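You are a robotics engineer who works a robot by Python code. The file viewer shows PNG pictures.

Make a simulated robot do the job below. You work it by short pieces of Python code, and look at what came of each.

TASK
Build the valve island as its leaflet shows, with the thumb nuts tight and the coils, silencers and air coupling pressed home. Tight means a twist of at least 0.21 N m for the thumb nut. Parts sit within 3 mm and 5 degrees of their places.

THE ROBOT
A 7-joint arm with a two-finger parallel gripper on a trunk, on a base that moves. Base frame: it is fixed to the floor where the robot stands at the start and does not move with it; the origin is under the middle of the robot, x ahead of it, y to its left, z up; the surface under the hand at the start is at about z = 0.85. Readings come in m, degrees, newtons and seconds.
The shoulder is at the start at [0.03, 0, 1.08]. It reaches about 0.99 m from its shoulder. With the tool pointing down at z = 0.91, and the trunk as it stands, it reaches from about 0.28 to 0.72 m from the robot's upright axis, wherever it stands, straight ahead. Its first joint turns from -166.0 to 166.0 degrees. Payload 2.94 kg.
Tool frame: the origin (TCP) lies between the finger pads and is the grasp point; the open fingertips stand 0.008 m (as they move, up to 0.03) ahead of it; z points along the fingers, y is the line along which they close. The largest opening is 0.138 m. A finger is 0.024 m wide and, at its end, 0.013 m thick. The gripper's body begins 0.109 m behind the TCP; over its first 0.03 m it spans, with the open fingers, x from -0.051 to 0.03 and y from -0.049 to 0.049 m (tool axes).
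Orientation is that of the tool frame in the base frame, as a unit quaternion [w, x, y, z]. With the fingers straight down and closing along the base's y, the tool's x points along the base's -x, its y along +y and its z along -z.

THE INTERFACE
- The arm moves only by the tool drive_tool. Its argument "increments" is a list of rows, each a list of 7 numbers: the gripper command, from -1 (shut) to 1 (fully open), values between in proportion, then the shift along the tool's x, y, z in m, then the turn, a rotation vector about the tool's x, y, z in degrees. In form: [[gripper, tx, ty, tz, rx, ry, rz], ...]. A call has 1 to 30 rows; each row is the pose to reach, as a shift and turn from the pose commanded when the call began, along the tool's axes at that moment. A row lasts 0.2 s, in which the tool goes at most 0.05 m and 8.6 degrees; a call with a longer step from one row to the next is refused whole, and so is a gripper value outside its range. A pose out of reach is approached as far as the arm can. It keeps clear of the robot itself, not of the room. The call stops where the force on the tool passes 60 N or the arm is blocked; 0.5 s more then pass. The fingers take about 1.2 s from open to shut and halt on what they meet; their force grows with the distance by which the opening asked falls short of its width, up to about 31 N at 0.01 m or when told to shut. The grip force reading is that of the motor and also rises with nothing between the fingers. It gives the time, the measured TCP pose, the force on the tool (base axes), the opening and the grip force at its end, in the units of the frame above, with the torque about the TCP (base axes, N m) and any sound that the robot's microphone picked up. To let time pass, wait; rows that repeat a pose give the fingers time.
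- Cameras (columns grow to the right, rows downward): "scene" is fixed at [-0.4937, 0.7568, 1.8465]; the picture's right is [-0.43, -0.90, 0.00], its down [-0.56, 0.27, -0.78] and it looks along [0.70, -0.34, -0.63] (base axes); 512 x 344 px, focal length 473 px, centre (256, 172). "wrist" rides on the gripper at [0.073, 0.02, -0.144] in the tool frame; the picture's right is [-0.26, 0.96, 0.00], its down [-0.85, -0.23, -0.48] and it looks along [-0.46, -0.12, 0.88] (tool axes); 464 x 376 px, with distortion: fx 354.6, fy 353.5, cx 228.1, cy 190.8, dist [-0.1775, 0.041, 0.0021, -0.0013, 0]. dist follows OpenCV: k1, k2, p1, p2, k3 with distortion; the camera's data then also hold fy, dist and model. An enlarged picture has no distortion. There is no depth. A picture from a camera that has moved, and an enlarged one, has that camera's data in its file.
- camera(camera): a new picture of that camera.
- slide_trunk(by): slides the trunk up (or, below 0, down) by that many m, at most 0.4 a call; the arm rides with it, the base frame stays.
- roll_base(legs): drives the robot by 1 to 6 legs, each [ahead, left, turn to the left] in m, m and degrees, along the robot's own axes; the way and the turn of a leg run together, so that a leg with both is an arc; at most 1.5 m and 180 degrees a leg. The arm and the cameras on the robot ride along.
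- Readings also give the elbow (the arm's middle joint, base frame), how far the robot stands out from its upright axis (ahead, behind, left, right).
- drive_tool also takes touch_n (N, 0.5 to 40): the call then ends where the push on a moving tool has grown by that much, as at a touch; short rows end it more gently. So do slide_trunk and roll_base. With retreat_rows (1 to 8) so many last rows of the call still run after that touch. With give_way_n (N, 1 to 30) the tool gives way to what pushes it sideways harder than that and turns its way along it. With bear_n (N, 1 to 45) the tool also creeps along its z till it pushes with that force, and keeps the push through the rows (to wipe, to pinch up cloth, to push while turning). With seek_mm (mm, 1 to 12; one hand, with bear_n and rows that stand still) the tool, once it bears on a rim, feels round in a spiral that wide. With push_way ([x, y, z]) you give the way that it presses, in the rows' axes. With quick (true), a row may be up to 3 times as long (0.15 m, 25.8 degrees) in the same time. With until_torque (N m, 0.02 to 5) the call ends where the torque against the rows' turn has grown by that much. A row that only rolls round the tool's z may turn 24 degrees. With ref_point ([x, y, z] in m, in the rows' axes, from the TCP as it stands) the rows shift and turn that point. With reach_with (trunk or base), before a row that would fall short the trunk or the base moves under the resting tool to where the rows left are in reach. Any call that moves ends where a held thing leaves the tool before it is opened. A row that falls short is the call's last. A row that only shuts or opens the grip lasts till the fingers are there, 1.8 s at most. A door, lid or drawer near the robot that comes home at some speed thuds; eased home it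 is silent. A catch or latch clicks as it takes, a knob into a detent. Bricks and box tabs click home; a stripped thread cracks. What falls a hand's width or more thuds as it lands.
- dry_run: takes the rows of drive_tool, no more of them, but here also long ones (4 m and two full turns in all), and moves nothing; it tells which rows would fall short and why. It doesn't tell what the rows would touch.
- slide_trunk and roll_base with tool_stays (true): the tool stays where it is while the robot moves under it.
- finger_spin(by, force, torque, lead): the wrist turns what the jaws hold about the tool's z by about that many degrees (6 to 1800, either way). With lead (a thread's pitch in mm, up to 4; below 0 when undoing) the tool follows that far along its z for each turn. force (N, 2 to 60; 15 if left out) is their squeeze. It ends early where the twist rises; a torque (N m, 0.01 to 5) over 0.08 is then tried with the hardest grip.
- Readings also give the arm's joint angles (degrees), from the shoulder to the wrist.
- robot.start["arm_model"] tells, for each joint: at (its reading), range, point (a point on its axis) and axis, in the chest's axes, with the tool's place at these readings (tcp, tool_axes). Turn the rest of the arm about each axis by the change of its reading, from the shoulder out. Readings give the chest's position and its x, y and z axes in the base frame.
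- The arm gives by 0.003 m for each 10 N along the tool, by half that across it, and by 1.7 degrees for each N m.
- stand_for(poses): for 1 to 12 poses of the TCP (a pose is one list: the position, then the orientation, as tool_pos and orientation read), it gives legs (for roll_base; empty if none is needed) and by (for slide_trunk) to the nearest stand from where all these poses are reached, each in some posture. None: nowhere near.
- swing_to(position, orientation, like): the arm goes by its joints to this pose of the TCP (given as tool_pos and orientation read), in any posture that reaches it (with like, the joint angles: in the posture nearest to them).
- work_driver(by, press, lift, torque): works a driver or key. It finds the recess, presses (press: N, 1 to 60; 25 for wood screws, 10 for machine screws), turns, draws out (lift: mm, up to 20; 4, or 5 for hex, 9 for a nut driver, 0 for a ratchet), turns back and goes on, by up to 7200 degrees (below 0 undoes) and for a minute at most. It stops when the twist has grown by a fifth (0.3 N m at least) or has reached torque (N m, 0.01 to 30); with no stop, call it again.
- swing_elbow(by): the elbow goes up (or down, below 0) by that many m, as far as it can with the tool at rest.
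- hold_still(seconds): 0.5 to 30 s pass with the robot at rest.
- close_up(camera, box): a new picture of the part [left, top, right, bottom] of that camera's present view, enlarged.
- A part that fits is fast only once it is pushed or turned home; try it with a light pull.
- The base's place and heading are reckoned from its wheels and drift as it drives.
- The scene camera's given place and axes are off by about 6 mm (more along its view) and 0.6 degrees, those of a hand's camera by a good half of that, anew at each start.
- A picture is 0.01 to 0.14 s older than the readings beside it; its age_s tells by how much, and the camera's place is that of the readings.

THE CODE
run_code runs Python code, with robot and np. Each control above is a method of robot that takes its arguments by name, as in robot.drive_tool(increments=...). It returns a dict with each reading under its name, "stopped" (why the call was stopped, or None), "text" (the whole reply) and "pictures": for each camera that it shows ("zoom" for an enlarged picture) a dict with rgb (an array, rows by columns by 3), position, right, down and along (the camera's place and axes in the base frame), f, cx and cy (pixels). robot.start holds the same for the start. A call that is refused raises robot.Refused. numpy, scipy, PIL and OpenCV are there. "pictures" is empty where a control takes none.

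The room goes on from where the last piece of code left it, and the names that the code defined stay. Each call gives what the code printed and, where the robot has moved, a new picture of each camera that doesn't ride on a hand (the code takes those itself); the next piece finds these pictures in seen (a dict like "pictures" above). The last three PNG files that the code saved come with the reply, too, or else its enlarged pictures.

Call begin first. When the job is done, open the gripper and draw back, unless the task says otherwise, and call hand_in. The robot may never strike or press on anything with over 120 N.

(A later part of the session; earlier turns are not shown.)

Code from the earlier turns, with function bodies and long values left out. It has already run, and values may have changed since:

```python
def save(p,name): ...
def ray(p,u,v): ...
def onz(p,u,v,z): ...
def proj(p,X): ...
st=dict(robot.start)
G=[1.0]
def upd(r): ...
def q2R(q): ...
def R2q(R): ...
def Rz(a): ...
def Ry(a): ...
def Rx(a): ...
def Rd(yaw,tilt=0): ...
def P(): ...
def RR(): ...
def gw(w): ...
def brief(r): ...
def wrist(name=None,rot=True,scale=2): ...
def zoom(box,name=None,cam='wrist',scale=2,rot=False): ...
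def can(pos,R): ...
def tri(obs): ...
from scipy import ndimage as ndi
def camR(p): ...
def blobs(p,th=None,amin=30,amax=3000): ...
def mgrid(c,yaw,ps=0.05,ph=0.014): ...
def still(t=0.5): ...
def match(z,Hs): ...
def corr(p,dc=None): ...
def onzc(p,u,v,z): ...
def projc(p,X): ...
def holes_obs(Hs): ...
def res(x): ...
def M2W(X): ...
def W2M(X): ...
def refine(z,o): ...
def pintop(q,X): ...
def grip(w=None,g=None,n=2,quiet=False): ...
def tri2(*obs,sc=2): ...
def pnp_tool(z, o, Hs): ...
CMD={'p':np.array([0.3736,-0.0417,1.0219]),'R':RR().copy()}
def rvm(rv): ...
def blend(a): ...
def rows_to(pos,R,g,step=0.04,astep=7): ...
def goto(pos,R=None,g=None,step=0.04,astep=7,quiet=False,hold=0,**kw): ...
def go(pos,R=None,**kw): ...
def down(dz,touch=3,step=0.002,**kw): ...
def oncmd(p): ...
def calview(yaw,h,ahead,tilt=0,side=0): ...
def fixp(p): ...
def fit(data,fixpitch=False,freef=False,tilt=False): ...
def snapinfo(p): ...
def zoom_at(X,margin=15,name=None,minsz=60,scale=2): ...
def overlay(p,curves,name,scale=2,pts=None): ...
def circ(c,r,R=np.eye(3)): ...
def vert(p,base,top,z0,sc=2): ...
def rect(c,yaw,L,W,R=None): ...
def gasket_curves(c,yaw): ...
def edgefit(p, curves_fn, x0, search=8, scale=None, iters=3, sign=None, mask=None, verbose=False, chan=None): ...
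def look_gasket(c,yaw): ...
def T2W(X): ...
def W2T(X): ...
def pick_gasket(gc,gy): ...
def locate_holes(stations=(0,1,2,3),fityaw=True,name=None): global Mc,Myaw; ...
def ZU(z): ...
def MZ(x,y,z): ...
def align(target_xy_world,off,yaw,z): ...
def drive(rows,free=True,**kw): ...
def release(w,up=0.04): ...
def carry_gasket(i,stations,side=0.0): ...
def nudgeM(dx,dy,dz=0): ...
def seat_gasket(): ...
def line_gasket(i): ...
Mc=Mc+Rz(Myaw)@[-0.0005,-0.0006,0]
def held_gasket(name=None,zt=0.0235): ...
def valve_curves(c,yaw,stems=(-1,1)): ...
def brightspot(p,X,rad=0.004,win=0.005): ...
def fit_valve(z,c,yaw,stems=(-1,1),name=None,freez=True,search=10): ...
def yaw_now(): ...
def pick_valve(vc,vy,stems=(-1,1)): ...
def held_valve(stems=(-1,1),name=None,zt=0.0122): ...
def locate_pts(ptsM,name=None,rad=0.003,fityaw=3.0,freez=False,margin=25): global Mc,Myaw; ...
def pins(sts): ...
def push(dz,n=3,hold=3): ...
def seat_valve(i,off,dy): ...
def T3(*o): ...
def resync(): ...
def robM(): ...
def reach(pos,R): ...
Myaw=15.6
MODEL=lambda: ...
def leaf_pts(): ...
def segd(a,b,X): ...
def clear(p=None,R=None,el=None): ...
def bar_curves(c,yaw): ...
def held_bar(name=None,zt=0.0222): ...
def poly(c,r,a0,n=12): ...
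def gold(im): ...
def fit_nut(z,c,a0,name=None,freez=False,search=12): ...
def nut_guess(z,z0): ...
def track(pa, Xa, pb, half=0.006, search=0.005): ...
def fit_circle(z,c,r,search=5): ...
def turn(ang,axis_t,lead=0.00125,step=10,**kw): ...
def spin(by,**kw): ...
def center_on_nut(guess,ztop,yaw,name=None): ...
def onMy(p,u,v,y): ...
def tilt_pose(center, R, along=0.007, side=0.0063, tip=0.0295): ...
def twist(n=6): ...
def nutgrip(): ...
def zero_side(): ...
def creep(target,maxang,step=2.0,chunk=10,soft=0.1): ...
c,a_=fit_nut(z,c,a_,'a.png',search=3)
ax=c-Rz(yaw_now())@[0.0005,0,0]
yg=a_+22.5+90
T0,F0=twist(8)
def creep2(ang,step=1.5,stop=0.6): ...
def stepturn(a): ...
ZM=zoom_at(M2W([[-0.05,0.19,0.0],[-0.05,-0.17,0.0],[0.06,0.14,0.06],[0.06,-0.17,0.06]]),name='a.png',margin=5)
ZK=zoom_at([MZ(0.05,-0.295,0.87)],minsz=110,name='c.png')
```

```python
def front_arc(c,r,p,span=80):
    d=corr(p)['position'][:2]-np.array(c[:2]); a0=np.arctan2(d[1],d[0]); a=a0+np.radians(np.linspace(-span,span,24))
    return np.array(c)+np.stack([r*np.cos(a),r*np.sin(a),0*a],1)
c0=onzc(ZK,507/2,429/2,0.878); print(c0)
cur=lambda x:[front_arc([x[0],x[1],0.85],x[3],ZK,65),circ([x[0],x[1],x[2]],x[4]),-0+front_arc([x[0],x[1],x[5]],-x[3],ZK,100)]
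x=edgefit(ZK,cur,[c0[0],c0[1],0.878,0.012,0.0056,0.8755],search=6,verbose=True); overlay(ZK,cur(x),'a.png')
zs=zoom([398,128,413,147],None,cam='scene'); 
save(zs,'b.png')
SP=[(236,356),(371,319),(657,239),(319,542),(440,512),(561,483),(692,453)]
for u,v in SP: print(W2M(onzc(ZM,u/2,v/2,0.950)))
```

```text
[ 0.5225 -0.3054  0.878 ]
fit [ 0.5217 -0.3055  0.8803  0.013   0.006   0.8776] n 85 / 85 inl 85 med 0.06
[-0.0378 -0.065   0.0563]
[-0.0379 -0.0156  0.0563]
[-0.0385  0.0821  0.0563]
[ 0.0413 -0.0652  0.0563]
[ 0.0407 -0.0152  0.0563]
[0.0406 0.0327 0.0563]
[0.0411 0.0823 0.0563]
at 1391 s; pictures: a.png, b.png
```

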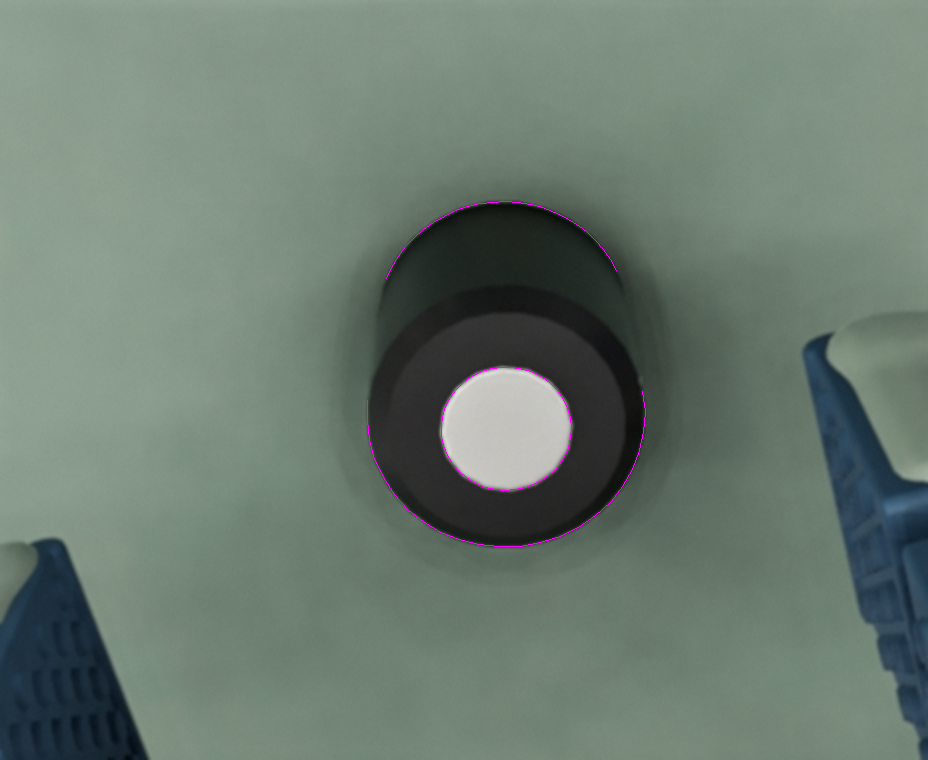

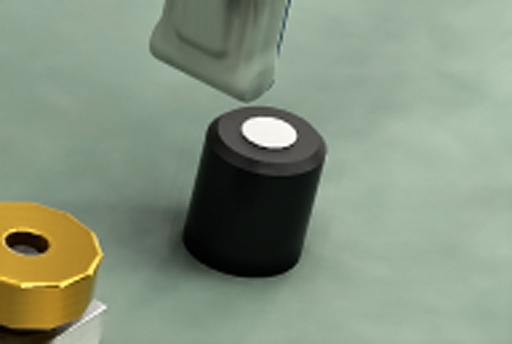

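```python
Mc=Mc+Rz(Myaw)@[0.0015,0.0085,0]
CR_,CH_=0.013,0.0303
def cap_guess(z,ztop):
    g=ndi.gaussian_filter(z['rgb'].astype(float).min(2),1); q=corr(z)
    d=g-ndi.grey_opening(g,size=(121,121)); lab,n=ndi.label((d>70)); best=None
    for i in range(1,n+1):
        yy,xx=np.nonzero(lab==i)
        if len(xx)<200: continue
        X=onzc(z,xx.mean()+.5,yy.mean()+.5,ztop); sc=z['f']/((X-q['position'])@q['along'])
        r=np.sqrt(len(xx)/np.pi)/sc; ev=np.linalg.eigvalsh(np.cov(xx,yy)); fill=len(xx)/(4*np.pi*np.sqrt(ev.prod()))
        ring=ndi.binary_dilation(lab==i,iterations=int(0.003*sc))&~ndi.binary_dilation(lab==i,iterations=int(0.0015*sc)+1)
        if 0.0045<r<0.007 and fill>0.95 and np.median(g[ring])<110:
            dd=np.hypot(xx.mean()-232,yy.mean()-190)
            if best is None or dd<best[0]: best=(dd,X)
    if best is None: save(z,'a.png'); raise RuntimeError('no cap')
    return best[1]
def coil_curves(c,z,span=55):
    c=np.array(c); return [front_arc(c-[0,0,CH_],CR_,z,span),circ(c,0.006),front_arc(c-[0,0,0.0027],-CR_,z,span+10)]
def fit_coil(z,ztop,name=None,freez=True):
    c=cap_guess(z,ztop)
    x=edgefit(z,lambda x:coil_curves([x[0],x[1],x[2] if freez else ztop],z),c,search=5,verbose=True); c=np.array([x[0],x[1],x[2] if freez else ztop])
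    if name: overlay(z,coil_curves(c,z),name)
    return c
def pick_coil(guess,yaw,name=None):
    go([guess[0],guess[1],0.935],Rd(yaw),g=gw(0.05),quiet=True); still()
    c=fit_coil(zoom_at([[guess[0],guess[1],0.87]],minsz=130),0.8803,freez=False)
    go([c[0],c[1],0.917],g=gw(0.04),quiet=True,step=0.01,hold=1); still()
    c=fit_coil(zoom_at([[c[0],c[1],0.87]],minsz=130),0.8803,name=name,freez=False)
    r=goto([c[0],c[1],0.8875],step=0.004,touch_n=3,quiet=True)
    if r['stopped']: raise RuntimeError('touch')
    grip(0.030,quiet=True); grip(0.014,n=3)
    go(ZU(0.93),step=0.01,quiet=True); still()
    assert 0.023<st['gripper_width']<0.028
def held_coil(name=None):
    z=zoom_at([T2W([0,0,0.017])],minsz=120); c=fit_coil(z,CMD['p'][2]-0.0072,name=name); off=W2T(c); print('in hand',off*1000); return off
STEMZ=0.9495
def look_stem(xm,ym,name=None,zlook=1.002):
    go(MZ(xm+0.04,ym,1.025),Rd(Myaw),quiet=True); go(ZU(zlook),quiet=True,step=0.008,hold=1); still()
    X=MZ(xm,ym,STEMZ); z=zoom_at([X],minsz=110); uv=brightspot(z,X,rad=0.004,win=0.005); X=onzc(z,*uv,STEMZ)
    X2,r_=fit_circle(z,X,0.0024,4); print('stem',W2M(X2)[:2]*1000,'r',round(r_*1000,2),'spot diff',((X-X2)[:2]*1000).round(2),'P-CMD',((P()-CMD['p'])*1000).round(1))
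    if name: overlay(z,[circ(X2,0.0024),circ(X2-[0,0,0.0165],0.005)],name)
    return X2,z
pick_coil(x[:2],Myaw); off=held_coil('b.png')
go(ZU(1.025),quiet=True)
stem,ZA=look_stem(0.04,-0.075,'a.png')
```

```text
fit [ 0.5216 -0.3056  0.8803] n 85 / 85 inl 78 med 0.47
fit [ 0.5218 -0.3057  0.8803] n 85 / 85 inl 85 med 0.25
t 1398.0 pos [ 0.5221 -0.3052  0.8877] yaw 16.0 z-ax [-0.004  -0.0006 -1.    ] F [-0.4, 0.3, -0.4] T [0.03, -0.01, -0.01] w 0.0256 gf 30.9  
fit [ 0.5229 -0.3057  0.9219] n 83 / 85 inl 82 med 0.24
in hand [-1.0533 -0.3135  8.134 ]
stem [ 41.6165 -76.5529] r 2.37 spot diff [-0.15 -0.76] P-CMD [-0.6  1.   0.9]
at 1404 s; pictures: scene, b.png, a.png
```

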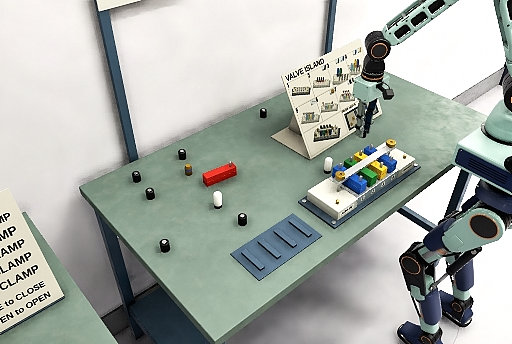

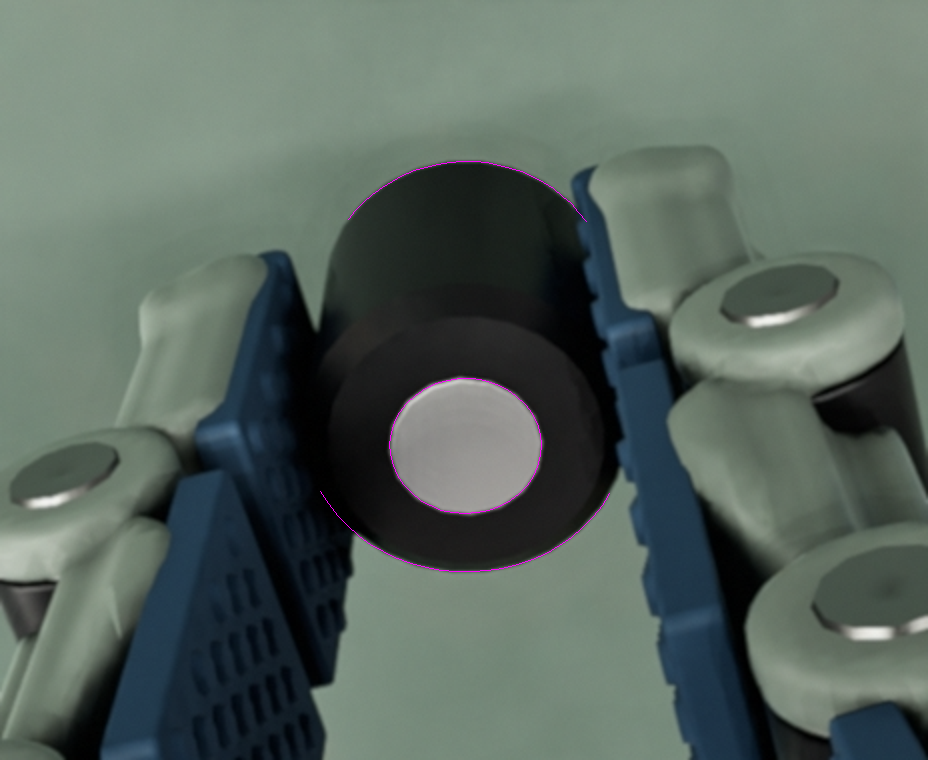

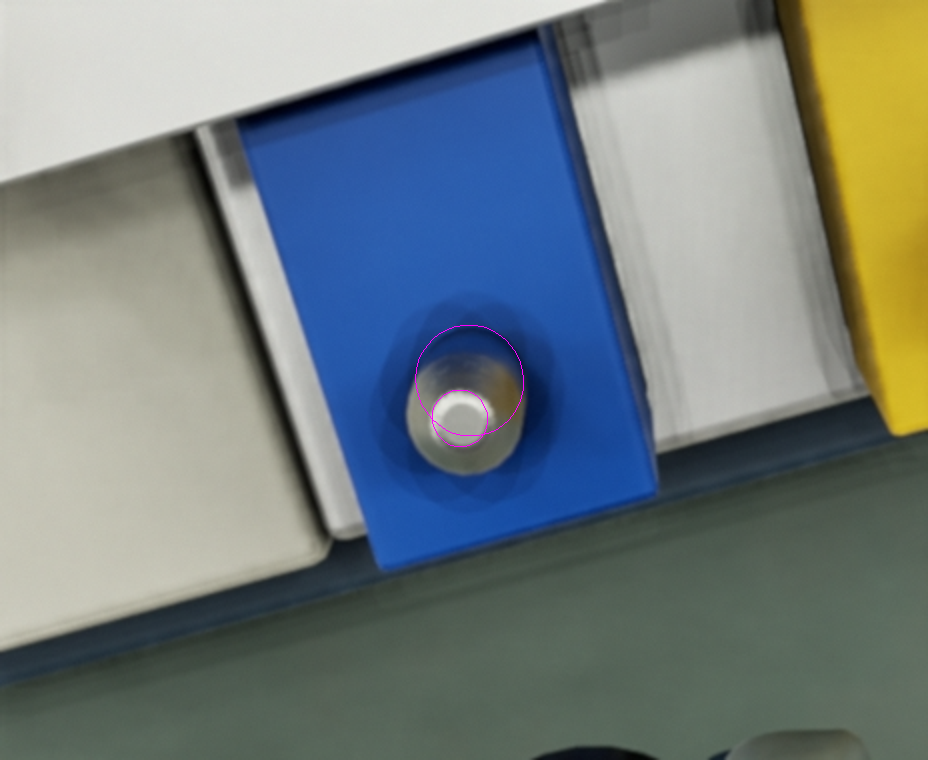

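```python
print(stem, off, Myaw, Mc)
print(CMD, P())
```

```text
[ 0.4535 -0.0925  0.9495] [-0.0011 -0.0003  0.0081] 15.786110098705574 [ 0.3926 -0.0301  0.8937]
{'p': array([ 0.49  , -0.0804,  1.002 ]), 'R': array([[-0.9623, -0.272 , -0.    ],
       [-0.272 ,  0.9623, -0.    ],
       [-0.    ,  0.    , -1.    ]])} [ 0.4894 -0.0794  1.0029]
at 1404 s; pictures: none, as the robot has not moved
```

```python
stem=stem+Rz(Myaw)@np.array([0,0.0004,0])
align(stem,off,Myaw,0.993); still()
print(P(),CMD['p'])
z=zoom_at([[stem[0],stem[1],0.955]],minsz=140,name='a.png')
r=down(0.028,touch=3,step=0.001)
print(r['text'])
z=zoom_at([[stem[0],stem[1],0.955]],minsz=140,name='b.png')
```

```text
[ 0.4517 -0.0902  0.9936] [ 0.4522 -0.0919  0.9931]
t 1412.1 pos [ 0.4531 -0.092   0.9718] yaw 16.0 z-ax [-0.0059 -0.0008 -1.    ] F [-0.4, 0.3, -0.4] T [0.03, 0.05, -0.04] w 0.0256 gf 31.8 STOP: stopped in row 24: the force on the tool changed by as much as was asked; the commanded pose now lies on the row's line, as far along as the tool got
   >> heard: snap
time_s: 1412.1
tool_pos: [0.4531, -0.092, 0.9718]
orientation: [-0.003, -0.139, 0.99, 0.0]
wrist_force: [-0.4, 0.3, -0.4]
wrist_torque: [0.03, 0.05, -0.04]
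gripper_width: 0.0256
grasp_force: 31.8
joint angles: [-32.9, 19.9, 13.3, 121.4, -6.6, 39.5, 50.4]
elbow: [0.3532, -0.3167, 1.4933]
joints allow a turn about the tool's z of: [180.0, -270.0]
trunk travel left (down, up): [-0.386, 0.067]
robot x, y, heading: [0.2271, -0.4455, 15.5]
stands out: [0.368, 0.283, 0.334, 0.283]
chest position: [0.2267, -0.447, 1.1658]
chest axes: [[0.963, 0.2695, 0.0], [-0.2695, 0.963, 0.0], [0.0, 0.0, 1.0]]
heard: snap
stopped in row 24: the force on the tool changed by as much as was asked; the commanded pose now lies on the row's line, as far along as the tool got
at 1412 s; pictures: scene, a.png, b.png
```

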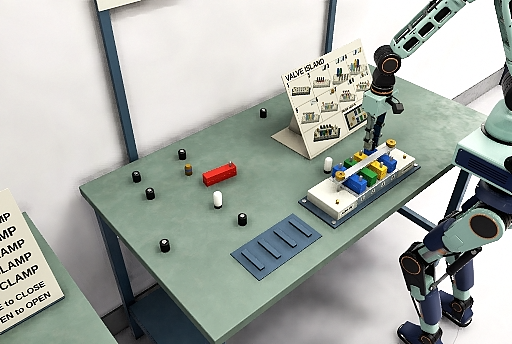

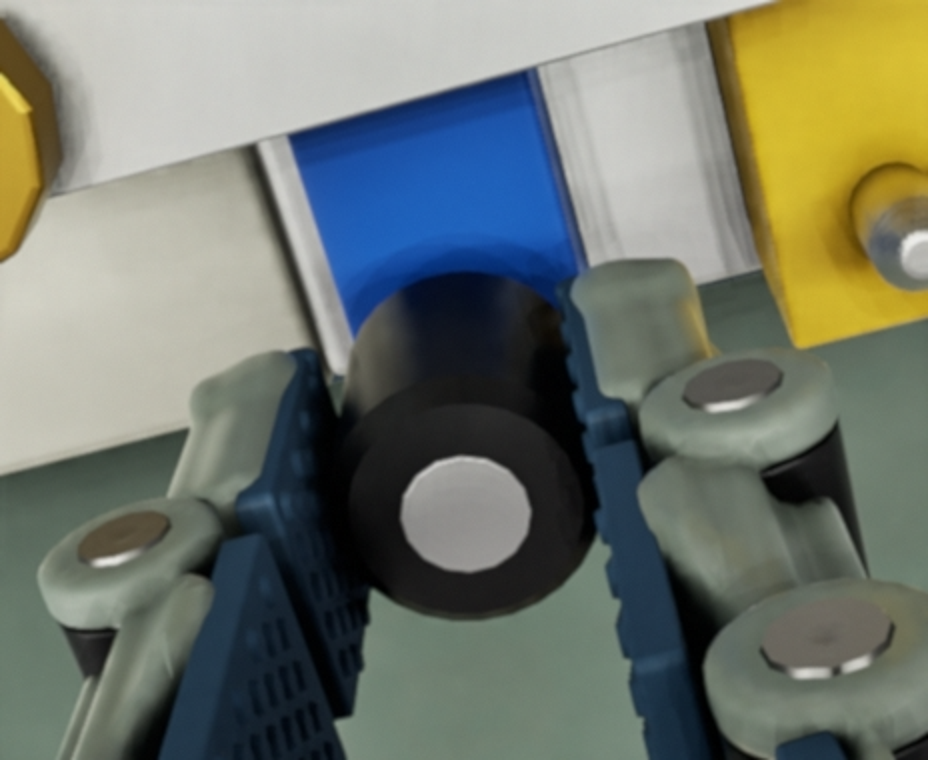

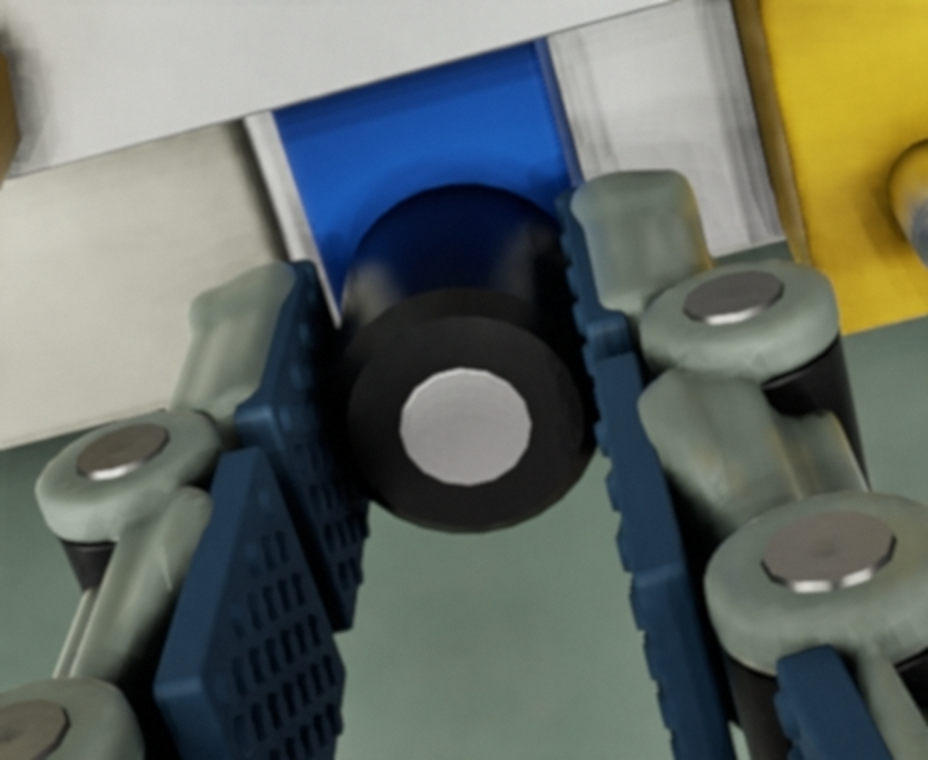

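```python
still(); print(st.get('mean force'), P(), CMD['p'])
push(0.002); push(0.002); push(0.002)
push(-0.006); push(-0.001); push(-0.001)
```

```text
[0.11, -0.21, 0.34] [ 0.4531 -0.092   0.9718] [ 0.4522 -0.0919  0.9718]
cmd z 0.9698 meas [ 0.4531 -0.092   0.9718] meanF [-1.94, -0.19, 5.05] T [-0.02, 0.02, -0.04] w 0.0256 
cmd z 0.9678 meas [ 0.4531 -0.092   0.9718] meanF [-0.7, -1.24, 9.97] T [-0.04, 0.05, 0.0] w 0.0256 
cmd z 0.9658 meas [ 0.4531 -0.092   0.9718] meanF [-0.65, -1.54, 14.73] T [-0.1, 0.03, -0.02] w 0.0256 
cmd z 0.9718 meas [ 0.4531 -0.092   0.9718] meanF [1.12, 2.22, -0.39] T [0.08, -0.01, -0.01] w 0.0256 
cmd z 0.9728 meas [ 0.4531 -0.092   0.9718] meanF [0.09, 0.74, -2.71] T [0.05, 0.0, -0.01] w 0.0256 
cmd z 0.9738 meas [ 0.4531 -0.092   0.9718] meanF [-0.33, -0.52, -6.48] T [0.02, 0.04, -0.02] w 0.0256
at 1420 s; pictures: scene
```

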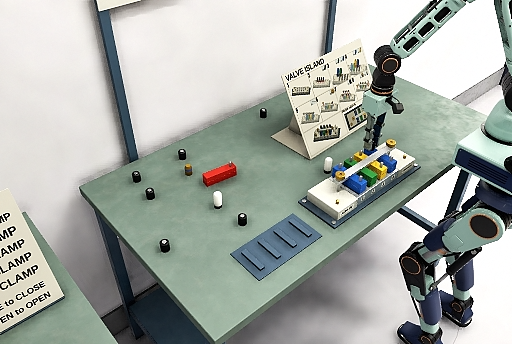

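```python
push(0.002)
release(0.034,up=0.055); still()
go(MZ(0.11,-0.05,1.03),quiet=True); still()
z=zoom_at([MZ(0.04,-0.075,0.95),MZ(0.04,-0.025,0.95)],minsz=150,name='a.png')
c=fit_coil(zoom_at([MZ(0.04,-0.075,0.955)],minsz=110),0.9643,name='b.png',freez=True); print(W2M(c)*1000,c)
```

```text
cmd z 0.9718 meas [ 0.4531 -0.0919  0.9718] meanF [-0.6, -0.71, -0.61] T [0.03, 0.02, -0.03] w 0.0256 
fit [ 0.452  -0.0928  0.9631] n 84 / 85 inl 80 med 0.27
[ 40.0195 -76.4354  69.3385] [ 0.452  -0.0928  0.9631]
at 1426 s; pictures: scene, a.png, b.png
```

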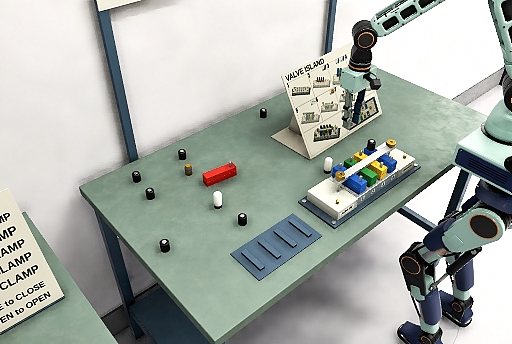

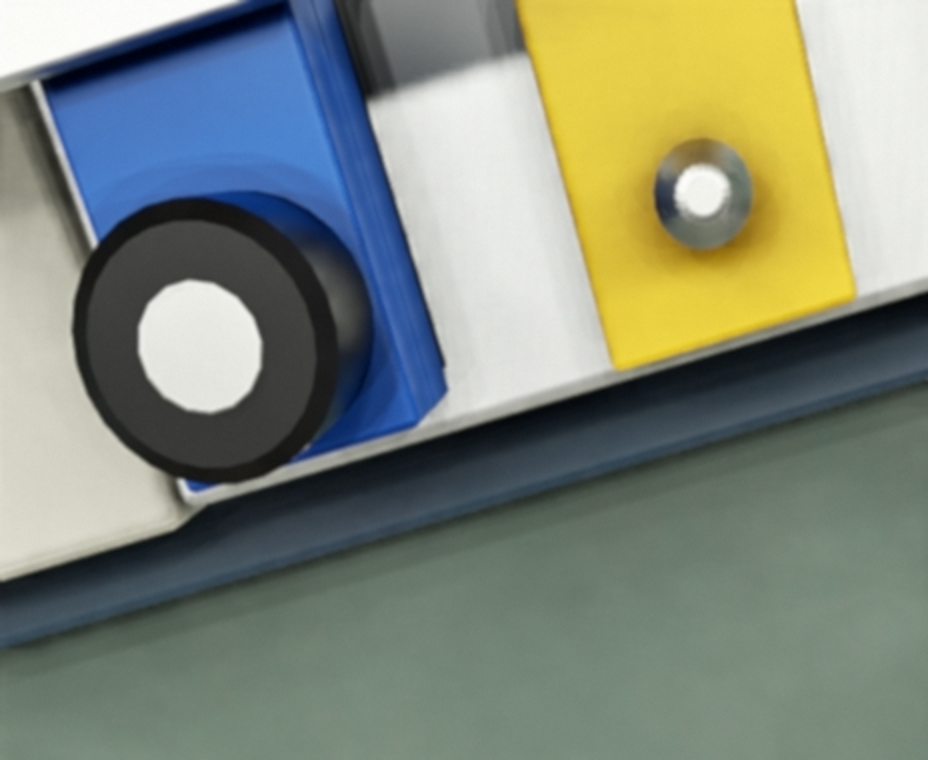

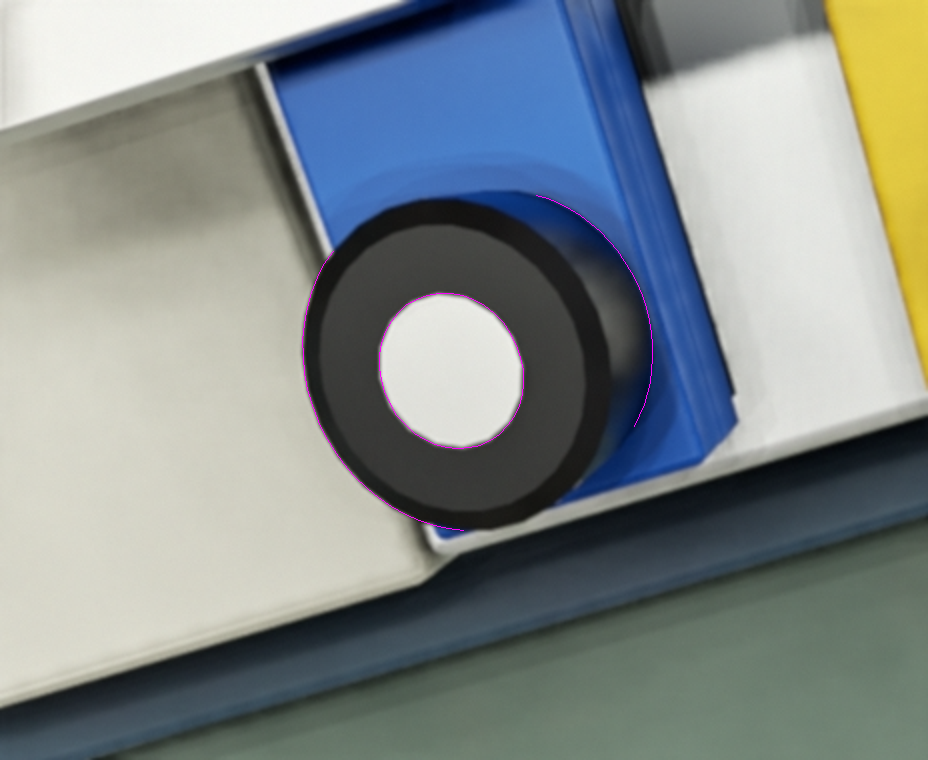

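```python
go(MZ(0.08,-0.07,1.13),quiet=True)
go(MZ(0.08,-0.20,1.16),quiet=True)
print(robM()); clear()
```

```text
(array([-0.2723, -0.3547]), np.float64(-0.28611009870557425))
leaflet clearance (axis): forearm 0.416 hand 0.247 cam 0.395 elbowM [-0.228 -0.342] 1.53 wristM [ 0.08 -0.2 ] 1.432
at 1428 s; pictures: scene
```

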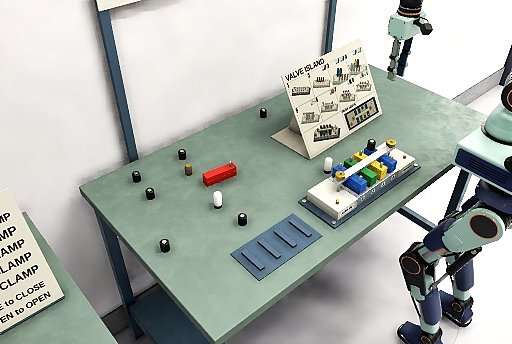

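```python
r=upd(robot.roll_base(legs=[[-0.03,0,0],[0,0.65,0]])); print(r['stopped'], robM(), r.get('heard'))
resync(); print(W2M(P()), yaw_now()-Myaw)
```

```text
None (array([-0.2989,  0.2932]), np.float64(0.3138899012944272)) None
[0.0564 0.4486 0.2664] 0.311870278566321
at 1435 s; pictures: scene
```

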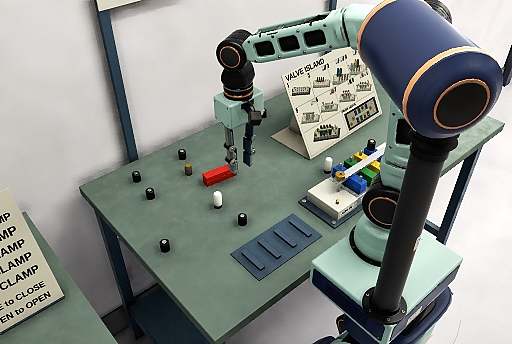

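```python
r=upd(robot.roll_base(legs=[[0.025,0,0]])); print(r['stopped'], robM(), r.get('heard'))
resync()
go(MZ(0.10,0.25,1.12),Rd(Myaw),quiet=True)
go(MZ(0.10,-0.03,1.06),Rd(Myaw),quiet=True); clear(); still()
w=wrist('a.png')
c=fit_coil(zoom_at([MZ(0.04,-0.07,0.955)],minsz=130),0.9637,name='b.png',freez=False); print(W2M(c)*1000,c)
```

```text
None (array([-0.2715,  0.2917]), np.float64(0.21388990129442575)) None
leaflet clearance (axis): forearm 0.327 hand 0.174 cam 0.322 elbowM [-0.098  0.214] 1.491 wristM [ 0.1  -0.03] 1.332
fit [ 0.4602 -0.0957  0.9637] n 85 / 85 inl 85 med 0.25
[ 47.1159 -81.5141  69.9518] [ 0.4602 -0.0957  0.9637]
at 1441 s; pictures: scene, a.png, b.png
```

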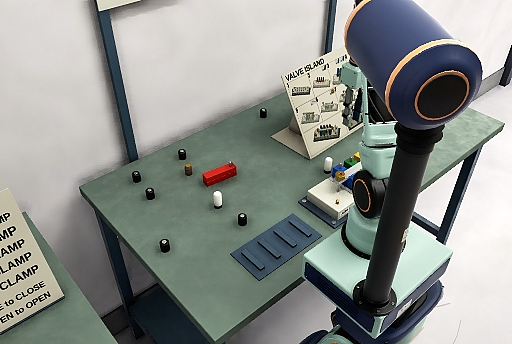

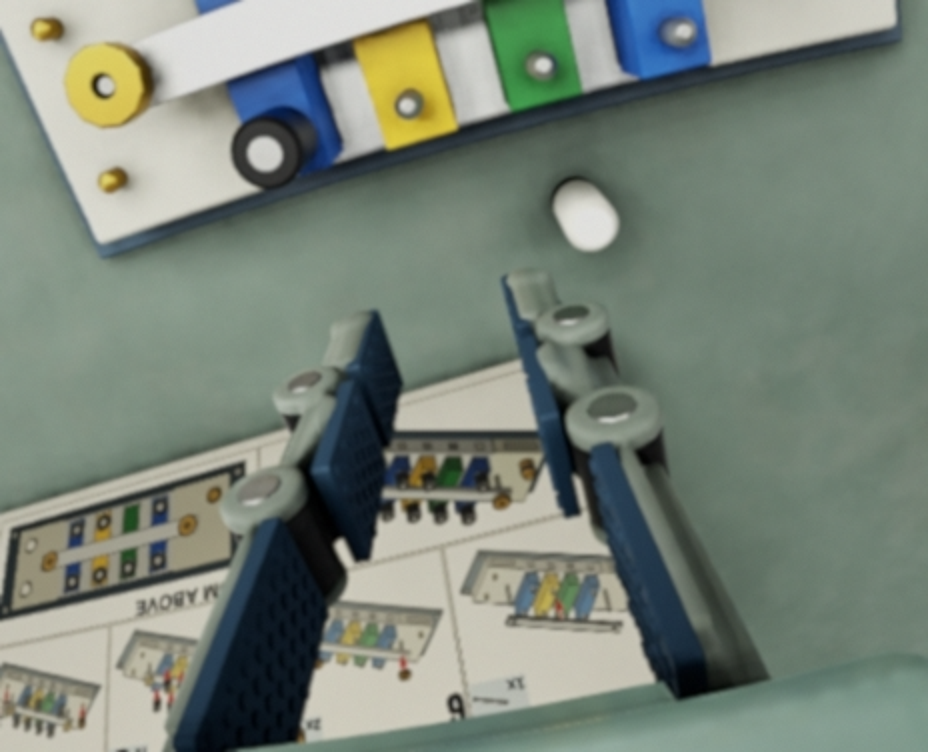

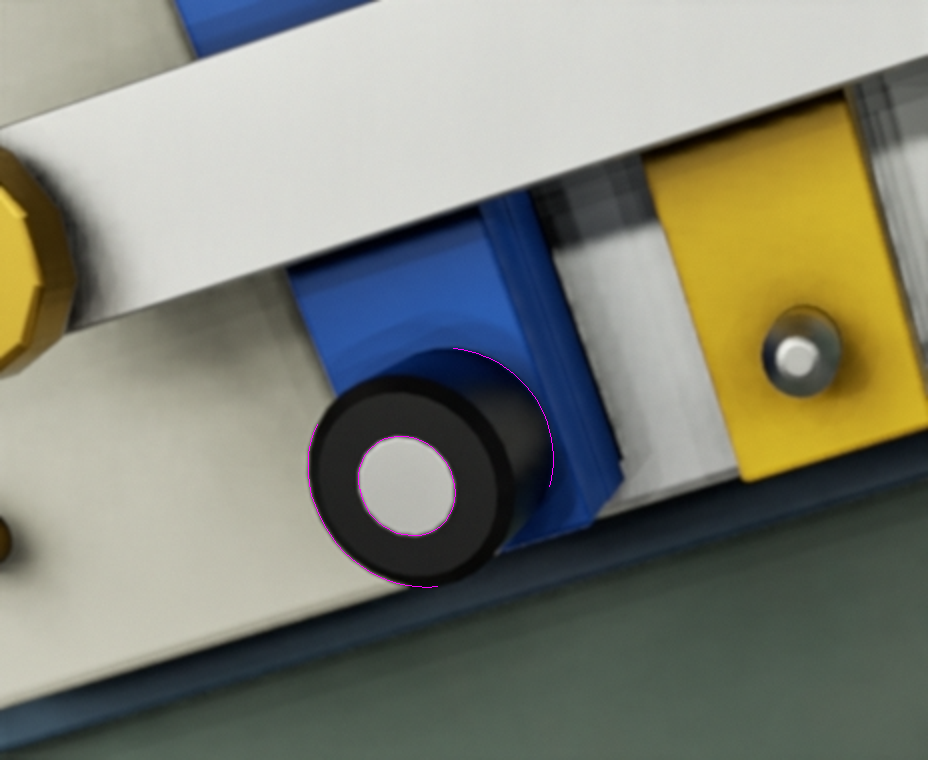

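```python
Mc=Mc+Rz(Myaw)@np.array([0.0065,-0.0055,0])
go(MZ(0.06,0.0,1.06),Rd(Myaw),g=gw(0.05),quiet=True,hold=1); still()
ST=[(0.04,-0.025),(0.04,0.025),(0.04,0.075),(-0.04,-0.075),(-0.04,-0.025),(-0.04,0.075)]
res=[]
for xm,ym in ST:
    X=MZ(xm,ym,STEMZ); z=zoom_at([X],minsz=80)
    try:
        uv=brightspot(z,X,rad=0.004,win=0.005); X=onzc(z,*uv,STEMZ); print(xm,ym,(W2M(X)[:2]*1000).round(1)); res.append(W2M(X)[:2])
    except Exception as e: print(xm,ym,e)
wrist('a.png')
```

```text
0.04 -0.025 [ 40.2 -25.2]
0.04 0.025 [38.7 24.1]
0.04 0.075 [38.2 73.8]
-0.04 -0.075 [-40.8 -77.4]
-0.04 -0.025 [-40.4 -26.5]
Traceback (most recent call last):
  File "code126", line 6, in <module>
    X=MZ(xm,ym,STEMZ); z=zoom_at([X],minsz=80)
                         ~~~~~~~^^^^^^^^^^^^^^
  File "code25", line 10, in zoom_at
    return snapinfo(zoom(box,name,scale=scale))
                    ~~~~^^^^^^^^^^^^^^^^^^^^^^
  File "code3", line 46, in zoom
    p=robot.close_up(camera=cam,box=[int(b) for b in box])['pictures']['zoom']
      ~~~~~~~~~~~~~~^^^^^^^^^^^^^^^^^^^^^^^^^^^^^^^^^^^^^^
Refused: -3 is not a number from 0 to 376
at 1443 s; pictures: scene, 2107_zoom.png, 2108_zoom.png, 2109_zoom.png
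```

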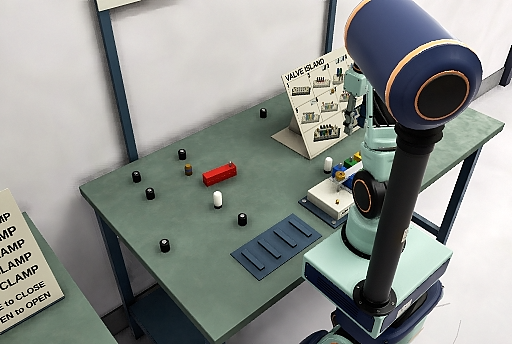

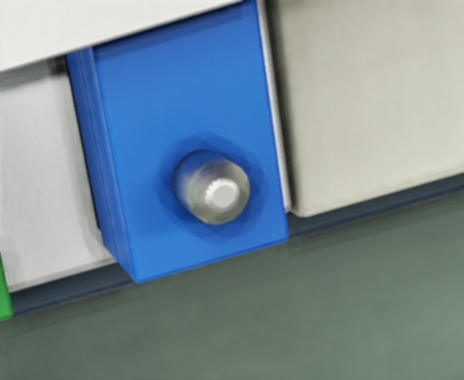

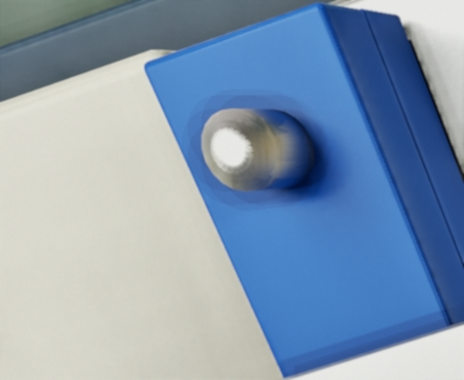

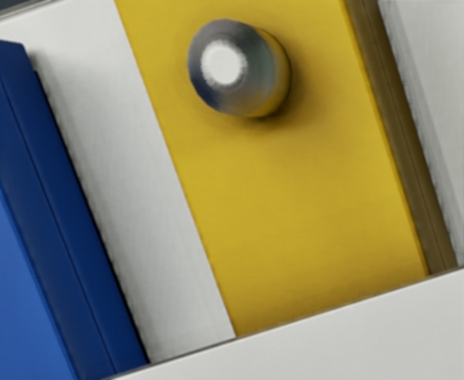

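```python
Mc=Mc+Rz(Myaw)@np.array([-0.0005,-0.0012,0]); Myaw=Myaw+0.7
GZ=0.8935
def pick_coil(guess,yaw,name=None,gz=GZ):
    go([guess[0],guess[1],0.935],Rd(yaw),g=gw(0.05),quiet=True); still()
    c=fit_coil(zoom_at([[guess[0],guess[1],0.87]],minsz=130),0.8803,freez=False)
    go([c[0],c[1],0.917],g=gw(0.04),quiet=True,step=0.01,hold=1); still()
    c=fit_coil(zoom_at([[c[0],c[1],0.87]],minsz=130),0.8803,name=name,freez=False)
    r=goto([c[0],c[1],gz],step=0.004,touch_n=3,quiet=True)
    if r['stopped']: raise RuntimeError('touch')
    grip(0.030,quiet=True); grip(0.014,n=3)
    go(ZU(0.93),step=0.01,quiet=True); still()
    assert 0.023<st['gripper_width']<0.028
def held_coil(name=None,gz=GZ):
    z=zoom_at([T2W([0,0,0.022])],minsz=120); c=fit_coil(z,CMD['p'][2]-(gz-0.8803),name=name); off=W2T(c); print('in hand',off*1000); return off
go(MZ(0.14,0.40,1.06),Rd(Myaw),quiet=True); still(); wrist('a.png')
X=MZ(0.122,0.397,0.88)
c=fit_coil(zoom_at([X],minsz=130),0.8803,freez=False,name='b.png'); print(W2M(c))
```

```text
fit [0.4048 0.3817 0.8803] n 85 / 85 inl 85 med 0.24
[ 0.1226  0.3982 -0.0134]
at 1446 s; pictures: scene, a.png, b.png
```

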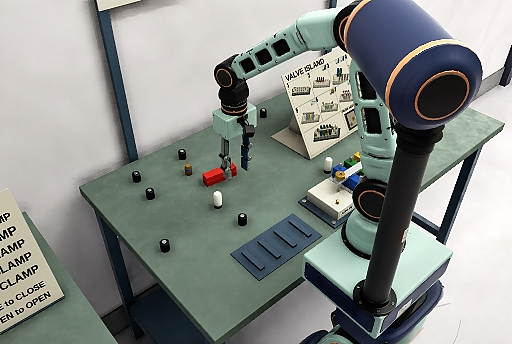

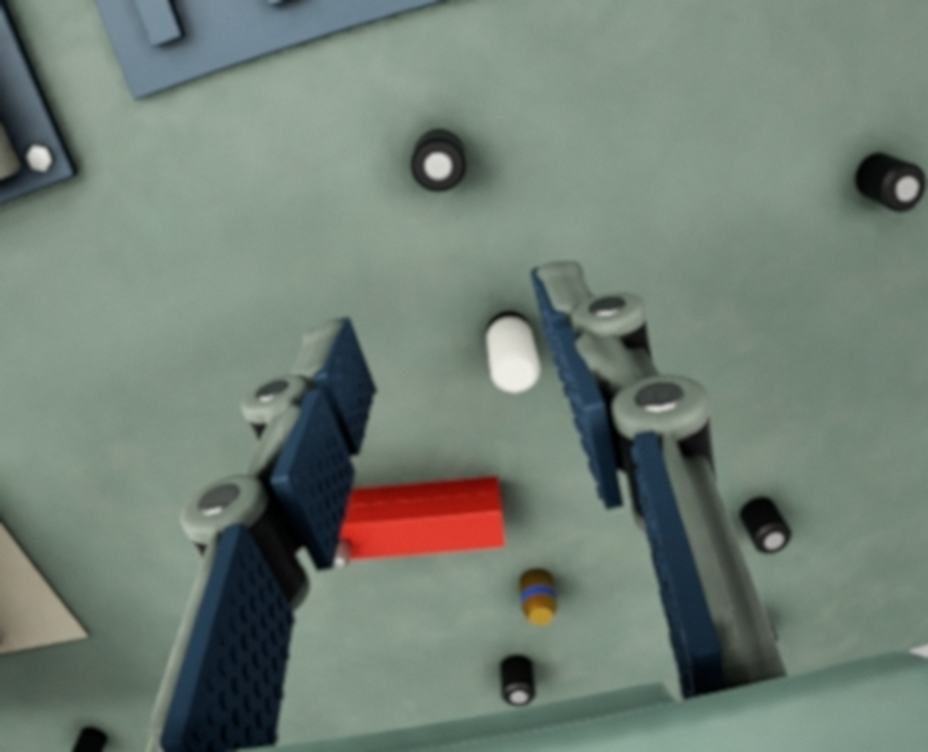

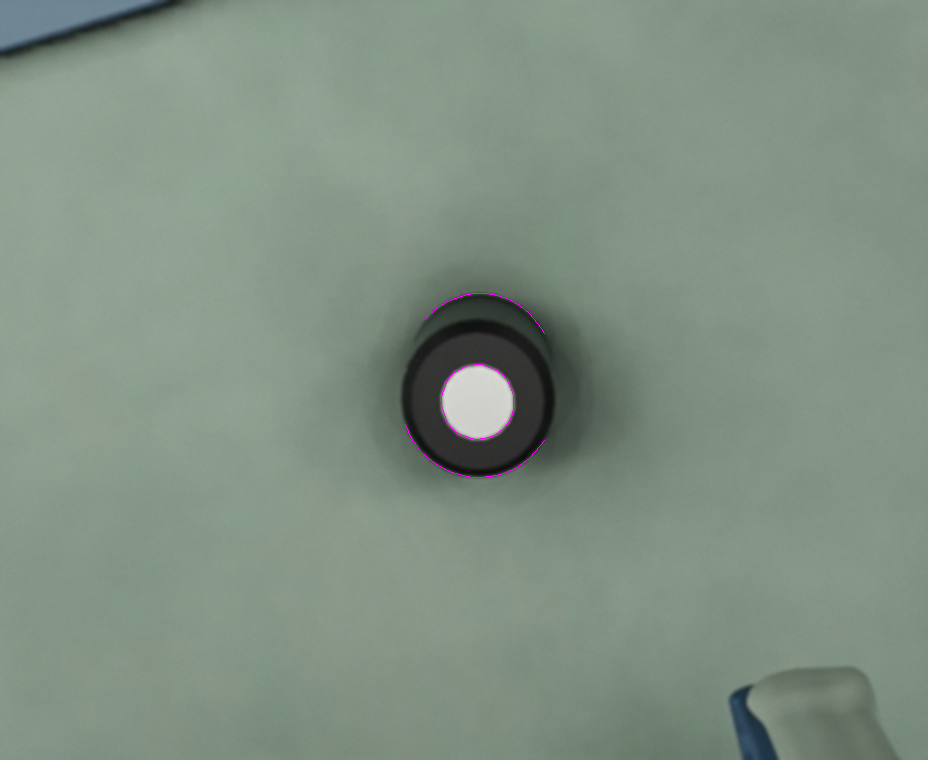

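```python
pick_coil(c,Myaw,'a.png')
off=held_coil('b.png')
def look_stem(xm,ym,name=None,zlook=1.008):
    go(MZ(xm+0.04,ym,1.035),Rd(Myaw),quiet=True); go(ZU(zlook),quiet=True,step=0.008,hold=1); still()
    X=MZ(xm,ym,STEMZ); z=zoom_at([X],minsz=110); uv=brightspot(z,X,rad=0.004,win=0.005); X=onzc(z,*uv,STEMZ)
    X2,r_=fit_circle(z,X,0.0024,4); print('stem',W2M(X2)[:2]*1000,'r',round(r_*1000,2),'spot diff',((X-X2)[:2]*1000).round(2),'P-CMD',((P()-CMD['p'])*1000).round(1))
    if name: overlay(z,[circ(X2,0.0024),circ(X2-[0,0,0.0165],0.005)],name)
    return X2,z
go(ZU(1.04),quiet=True)
stem,z=look_stem(0.04,-0.025,'c.png')
```

```text
fit [0.4054 0.3813 0.8803] n 85 / 85 inl 85 med 0.25
fit [0.4055 0.381  0.8803] n 85 / 85 inl 85 med 0.25
t 1452.1 pos [0.405  0.3813 0.8929] yaw 16.6 z-ax [-0.0017 -0.0023 -1.    ] F [0.5, -0.2, 0.5] T [0.01, 0.0, 0.01] w 0.0259 gf 30.4  
fit [0.4066 0.381  0.9167] n 83 / 85 inl 81 med 0.28
in hand [-0.849  -0.3397 13.2407]
stem [ 41.3207 -24.5118] r 2.39 spot diff [-0.15  0.01] P-CMD [-0.5 -0.3  0.5]
at 1459 s; pictures: scene, a.png, b.png, c.png
```

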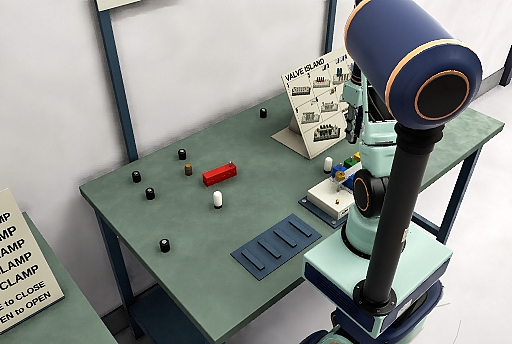

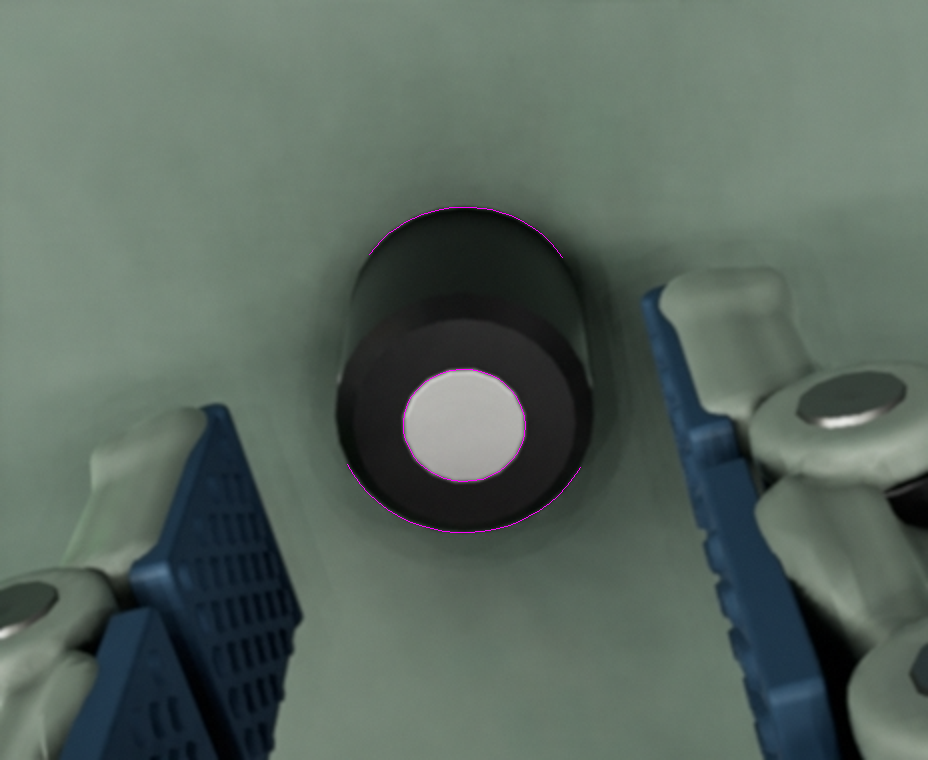

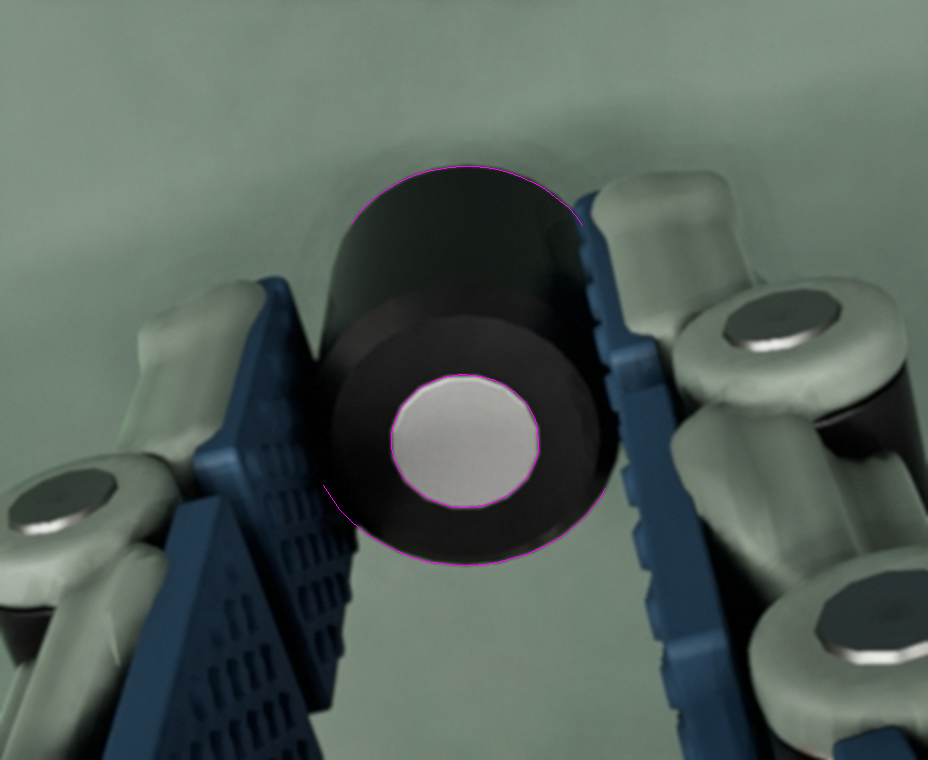

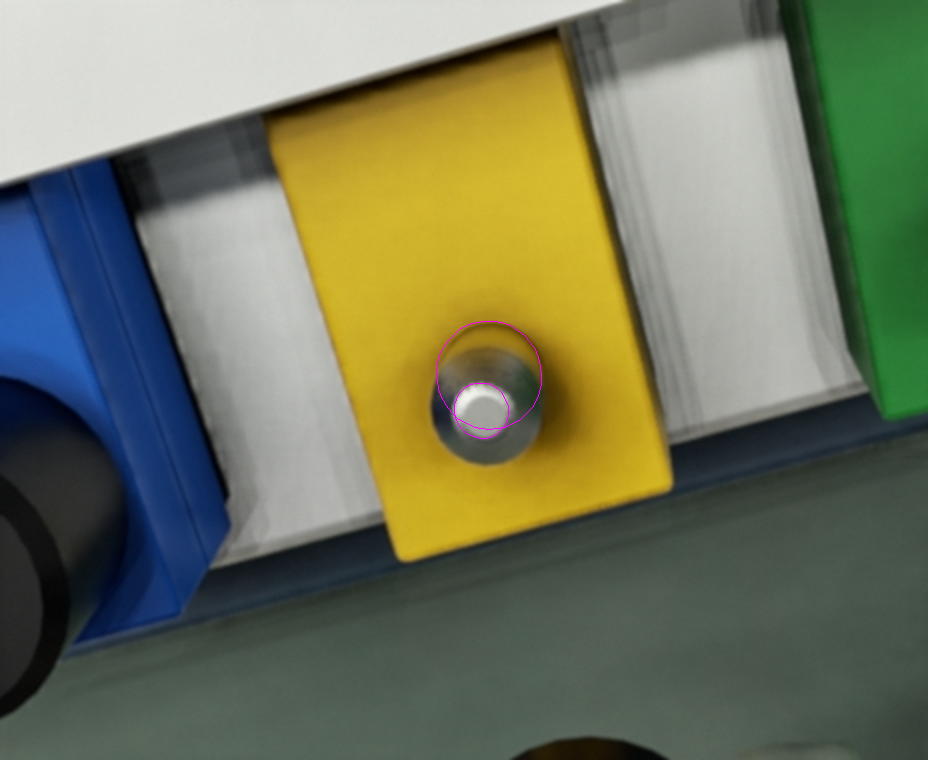

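```python
def Fz(r): return r['mean force'][2]
def seat(target,off,zhome,start=0.021,yaw=None,fmax=14):
    yaw=Myaw if yaw is None else yaw
    align(target,off,yaw,zhome+start); still()
    r=down(start+0.005,touch=3,step=0.001); snap='snap' in r['text'] or 'click' in r['text']
    if P()[2]>zhome+0.006: print('STOPPED HIGH',P()[2]-zhome); return False
    for i in range(6):
        r=push(0.002,n=2); snap|=('snap' in r['text'] or 'click' in r['text'])
        if Fz(r)>fmax: break
    zb=P()[2]; print('snap',snap,'z-zhome %.1f mm'%((zb-zhome)*1000))
    if not snap: return False
    r=push(-Fz(r)/2500-0.0002); r=push(-0.0015); ok=Fz(r)<-2.5 and abs(P()[2]-zb)<0.0012
    push(-Fz(r)/2800)
    print('holds',ok); return ok
ok=seat(stem,off,0.9637+off[2])
z=zoom_at([[stem[0],stem[1],0.955]],minsz=170,name='a.png')
```

```text
t 1466.8 pos [ 0.4443 -0.0466  0.9776] yaw 16.6 z-ax [-0.0014 -0.0042 -1.    ] F [-1.0, -0.1, 0.9] T [-0.04, 0.01, 0.01] w 0.0259 gf 30.6 STOP: stopped in row 22: the force on the tool changed by as much as was asked; the commanded pose now lies on the row's line, as far along as the tool got
   >> heard: snap
cmd z 0.9756 meas [ 0.4443 -0.0466  0.9776] meanF [-0.41, 0.61, 4.47] T [-0.02, -0.01, 0.01] w 0.0259 
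cmd z 0.9736 meas [ 0.4443 -0.0466  0.9776] meanF [-1.1, 0.89, 9.27] T [-0.02, 0.04, -0.01] w 0.0259 
cmd z 0.9716 meas [ 0.4443 -0.0467  0.9776] meanF [-1.08, 1.38, 13.09] T [0.0, 0.06, 0.0] w 0.0259 
cmd z 0.9696 meas [ 0.4443 -0.0467  0.9776] meanF [-1.68, 1.72, 16.32] T [0.03, 0.06, -0.04] w 0.0259 
snap True z-zhome 0.7 mm
cmd z 0.9763 meas [ 0.4444 -0.0467  0.9776] meanF [-0.71, 0.68, 1.6] T [-0.04, -0.04, 0.0] w 0.0259 
cmd z 0.9778 meas [ 0.4444 -0.0467  0.9776] meanF [0.3, -0.22, -0.33] T [-0.03, 0.01, -0.04] w 0.0259 
cmd z 0.9777 meas [ 0.4444 -0.0467  0.9776] meanF [0.06, 0.28, -0.58] T [-0.05, -0.04, -0.01] w 0.0259 
holds False
at 1475 s; pictures: scene, a.png
```

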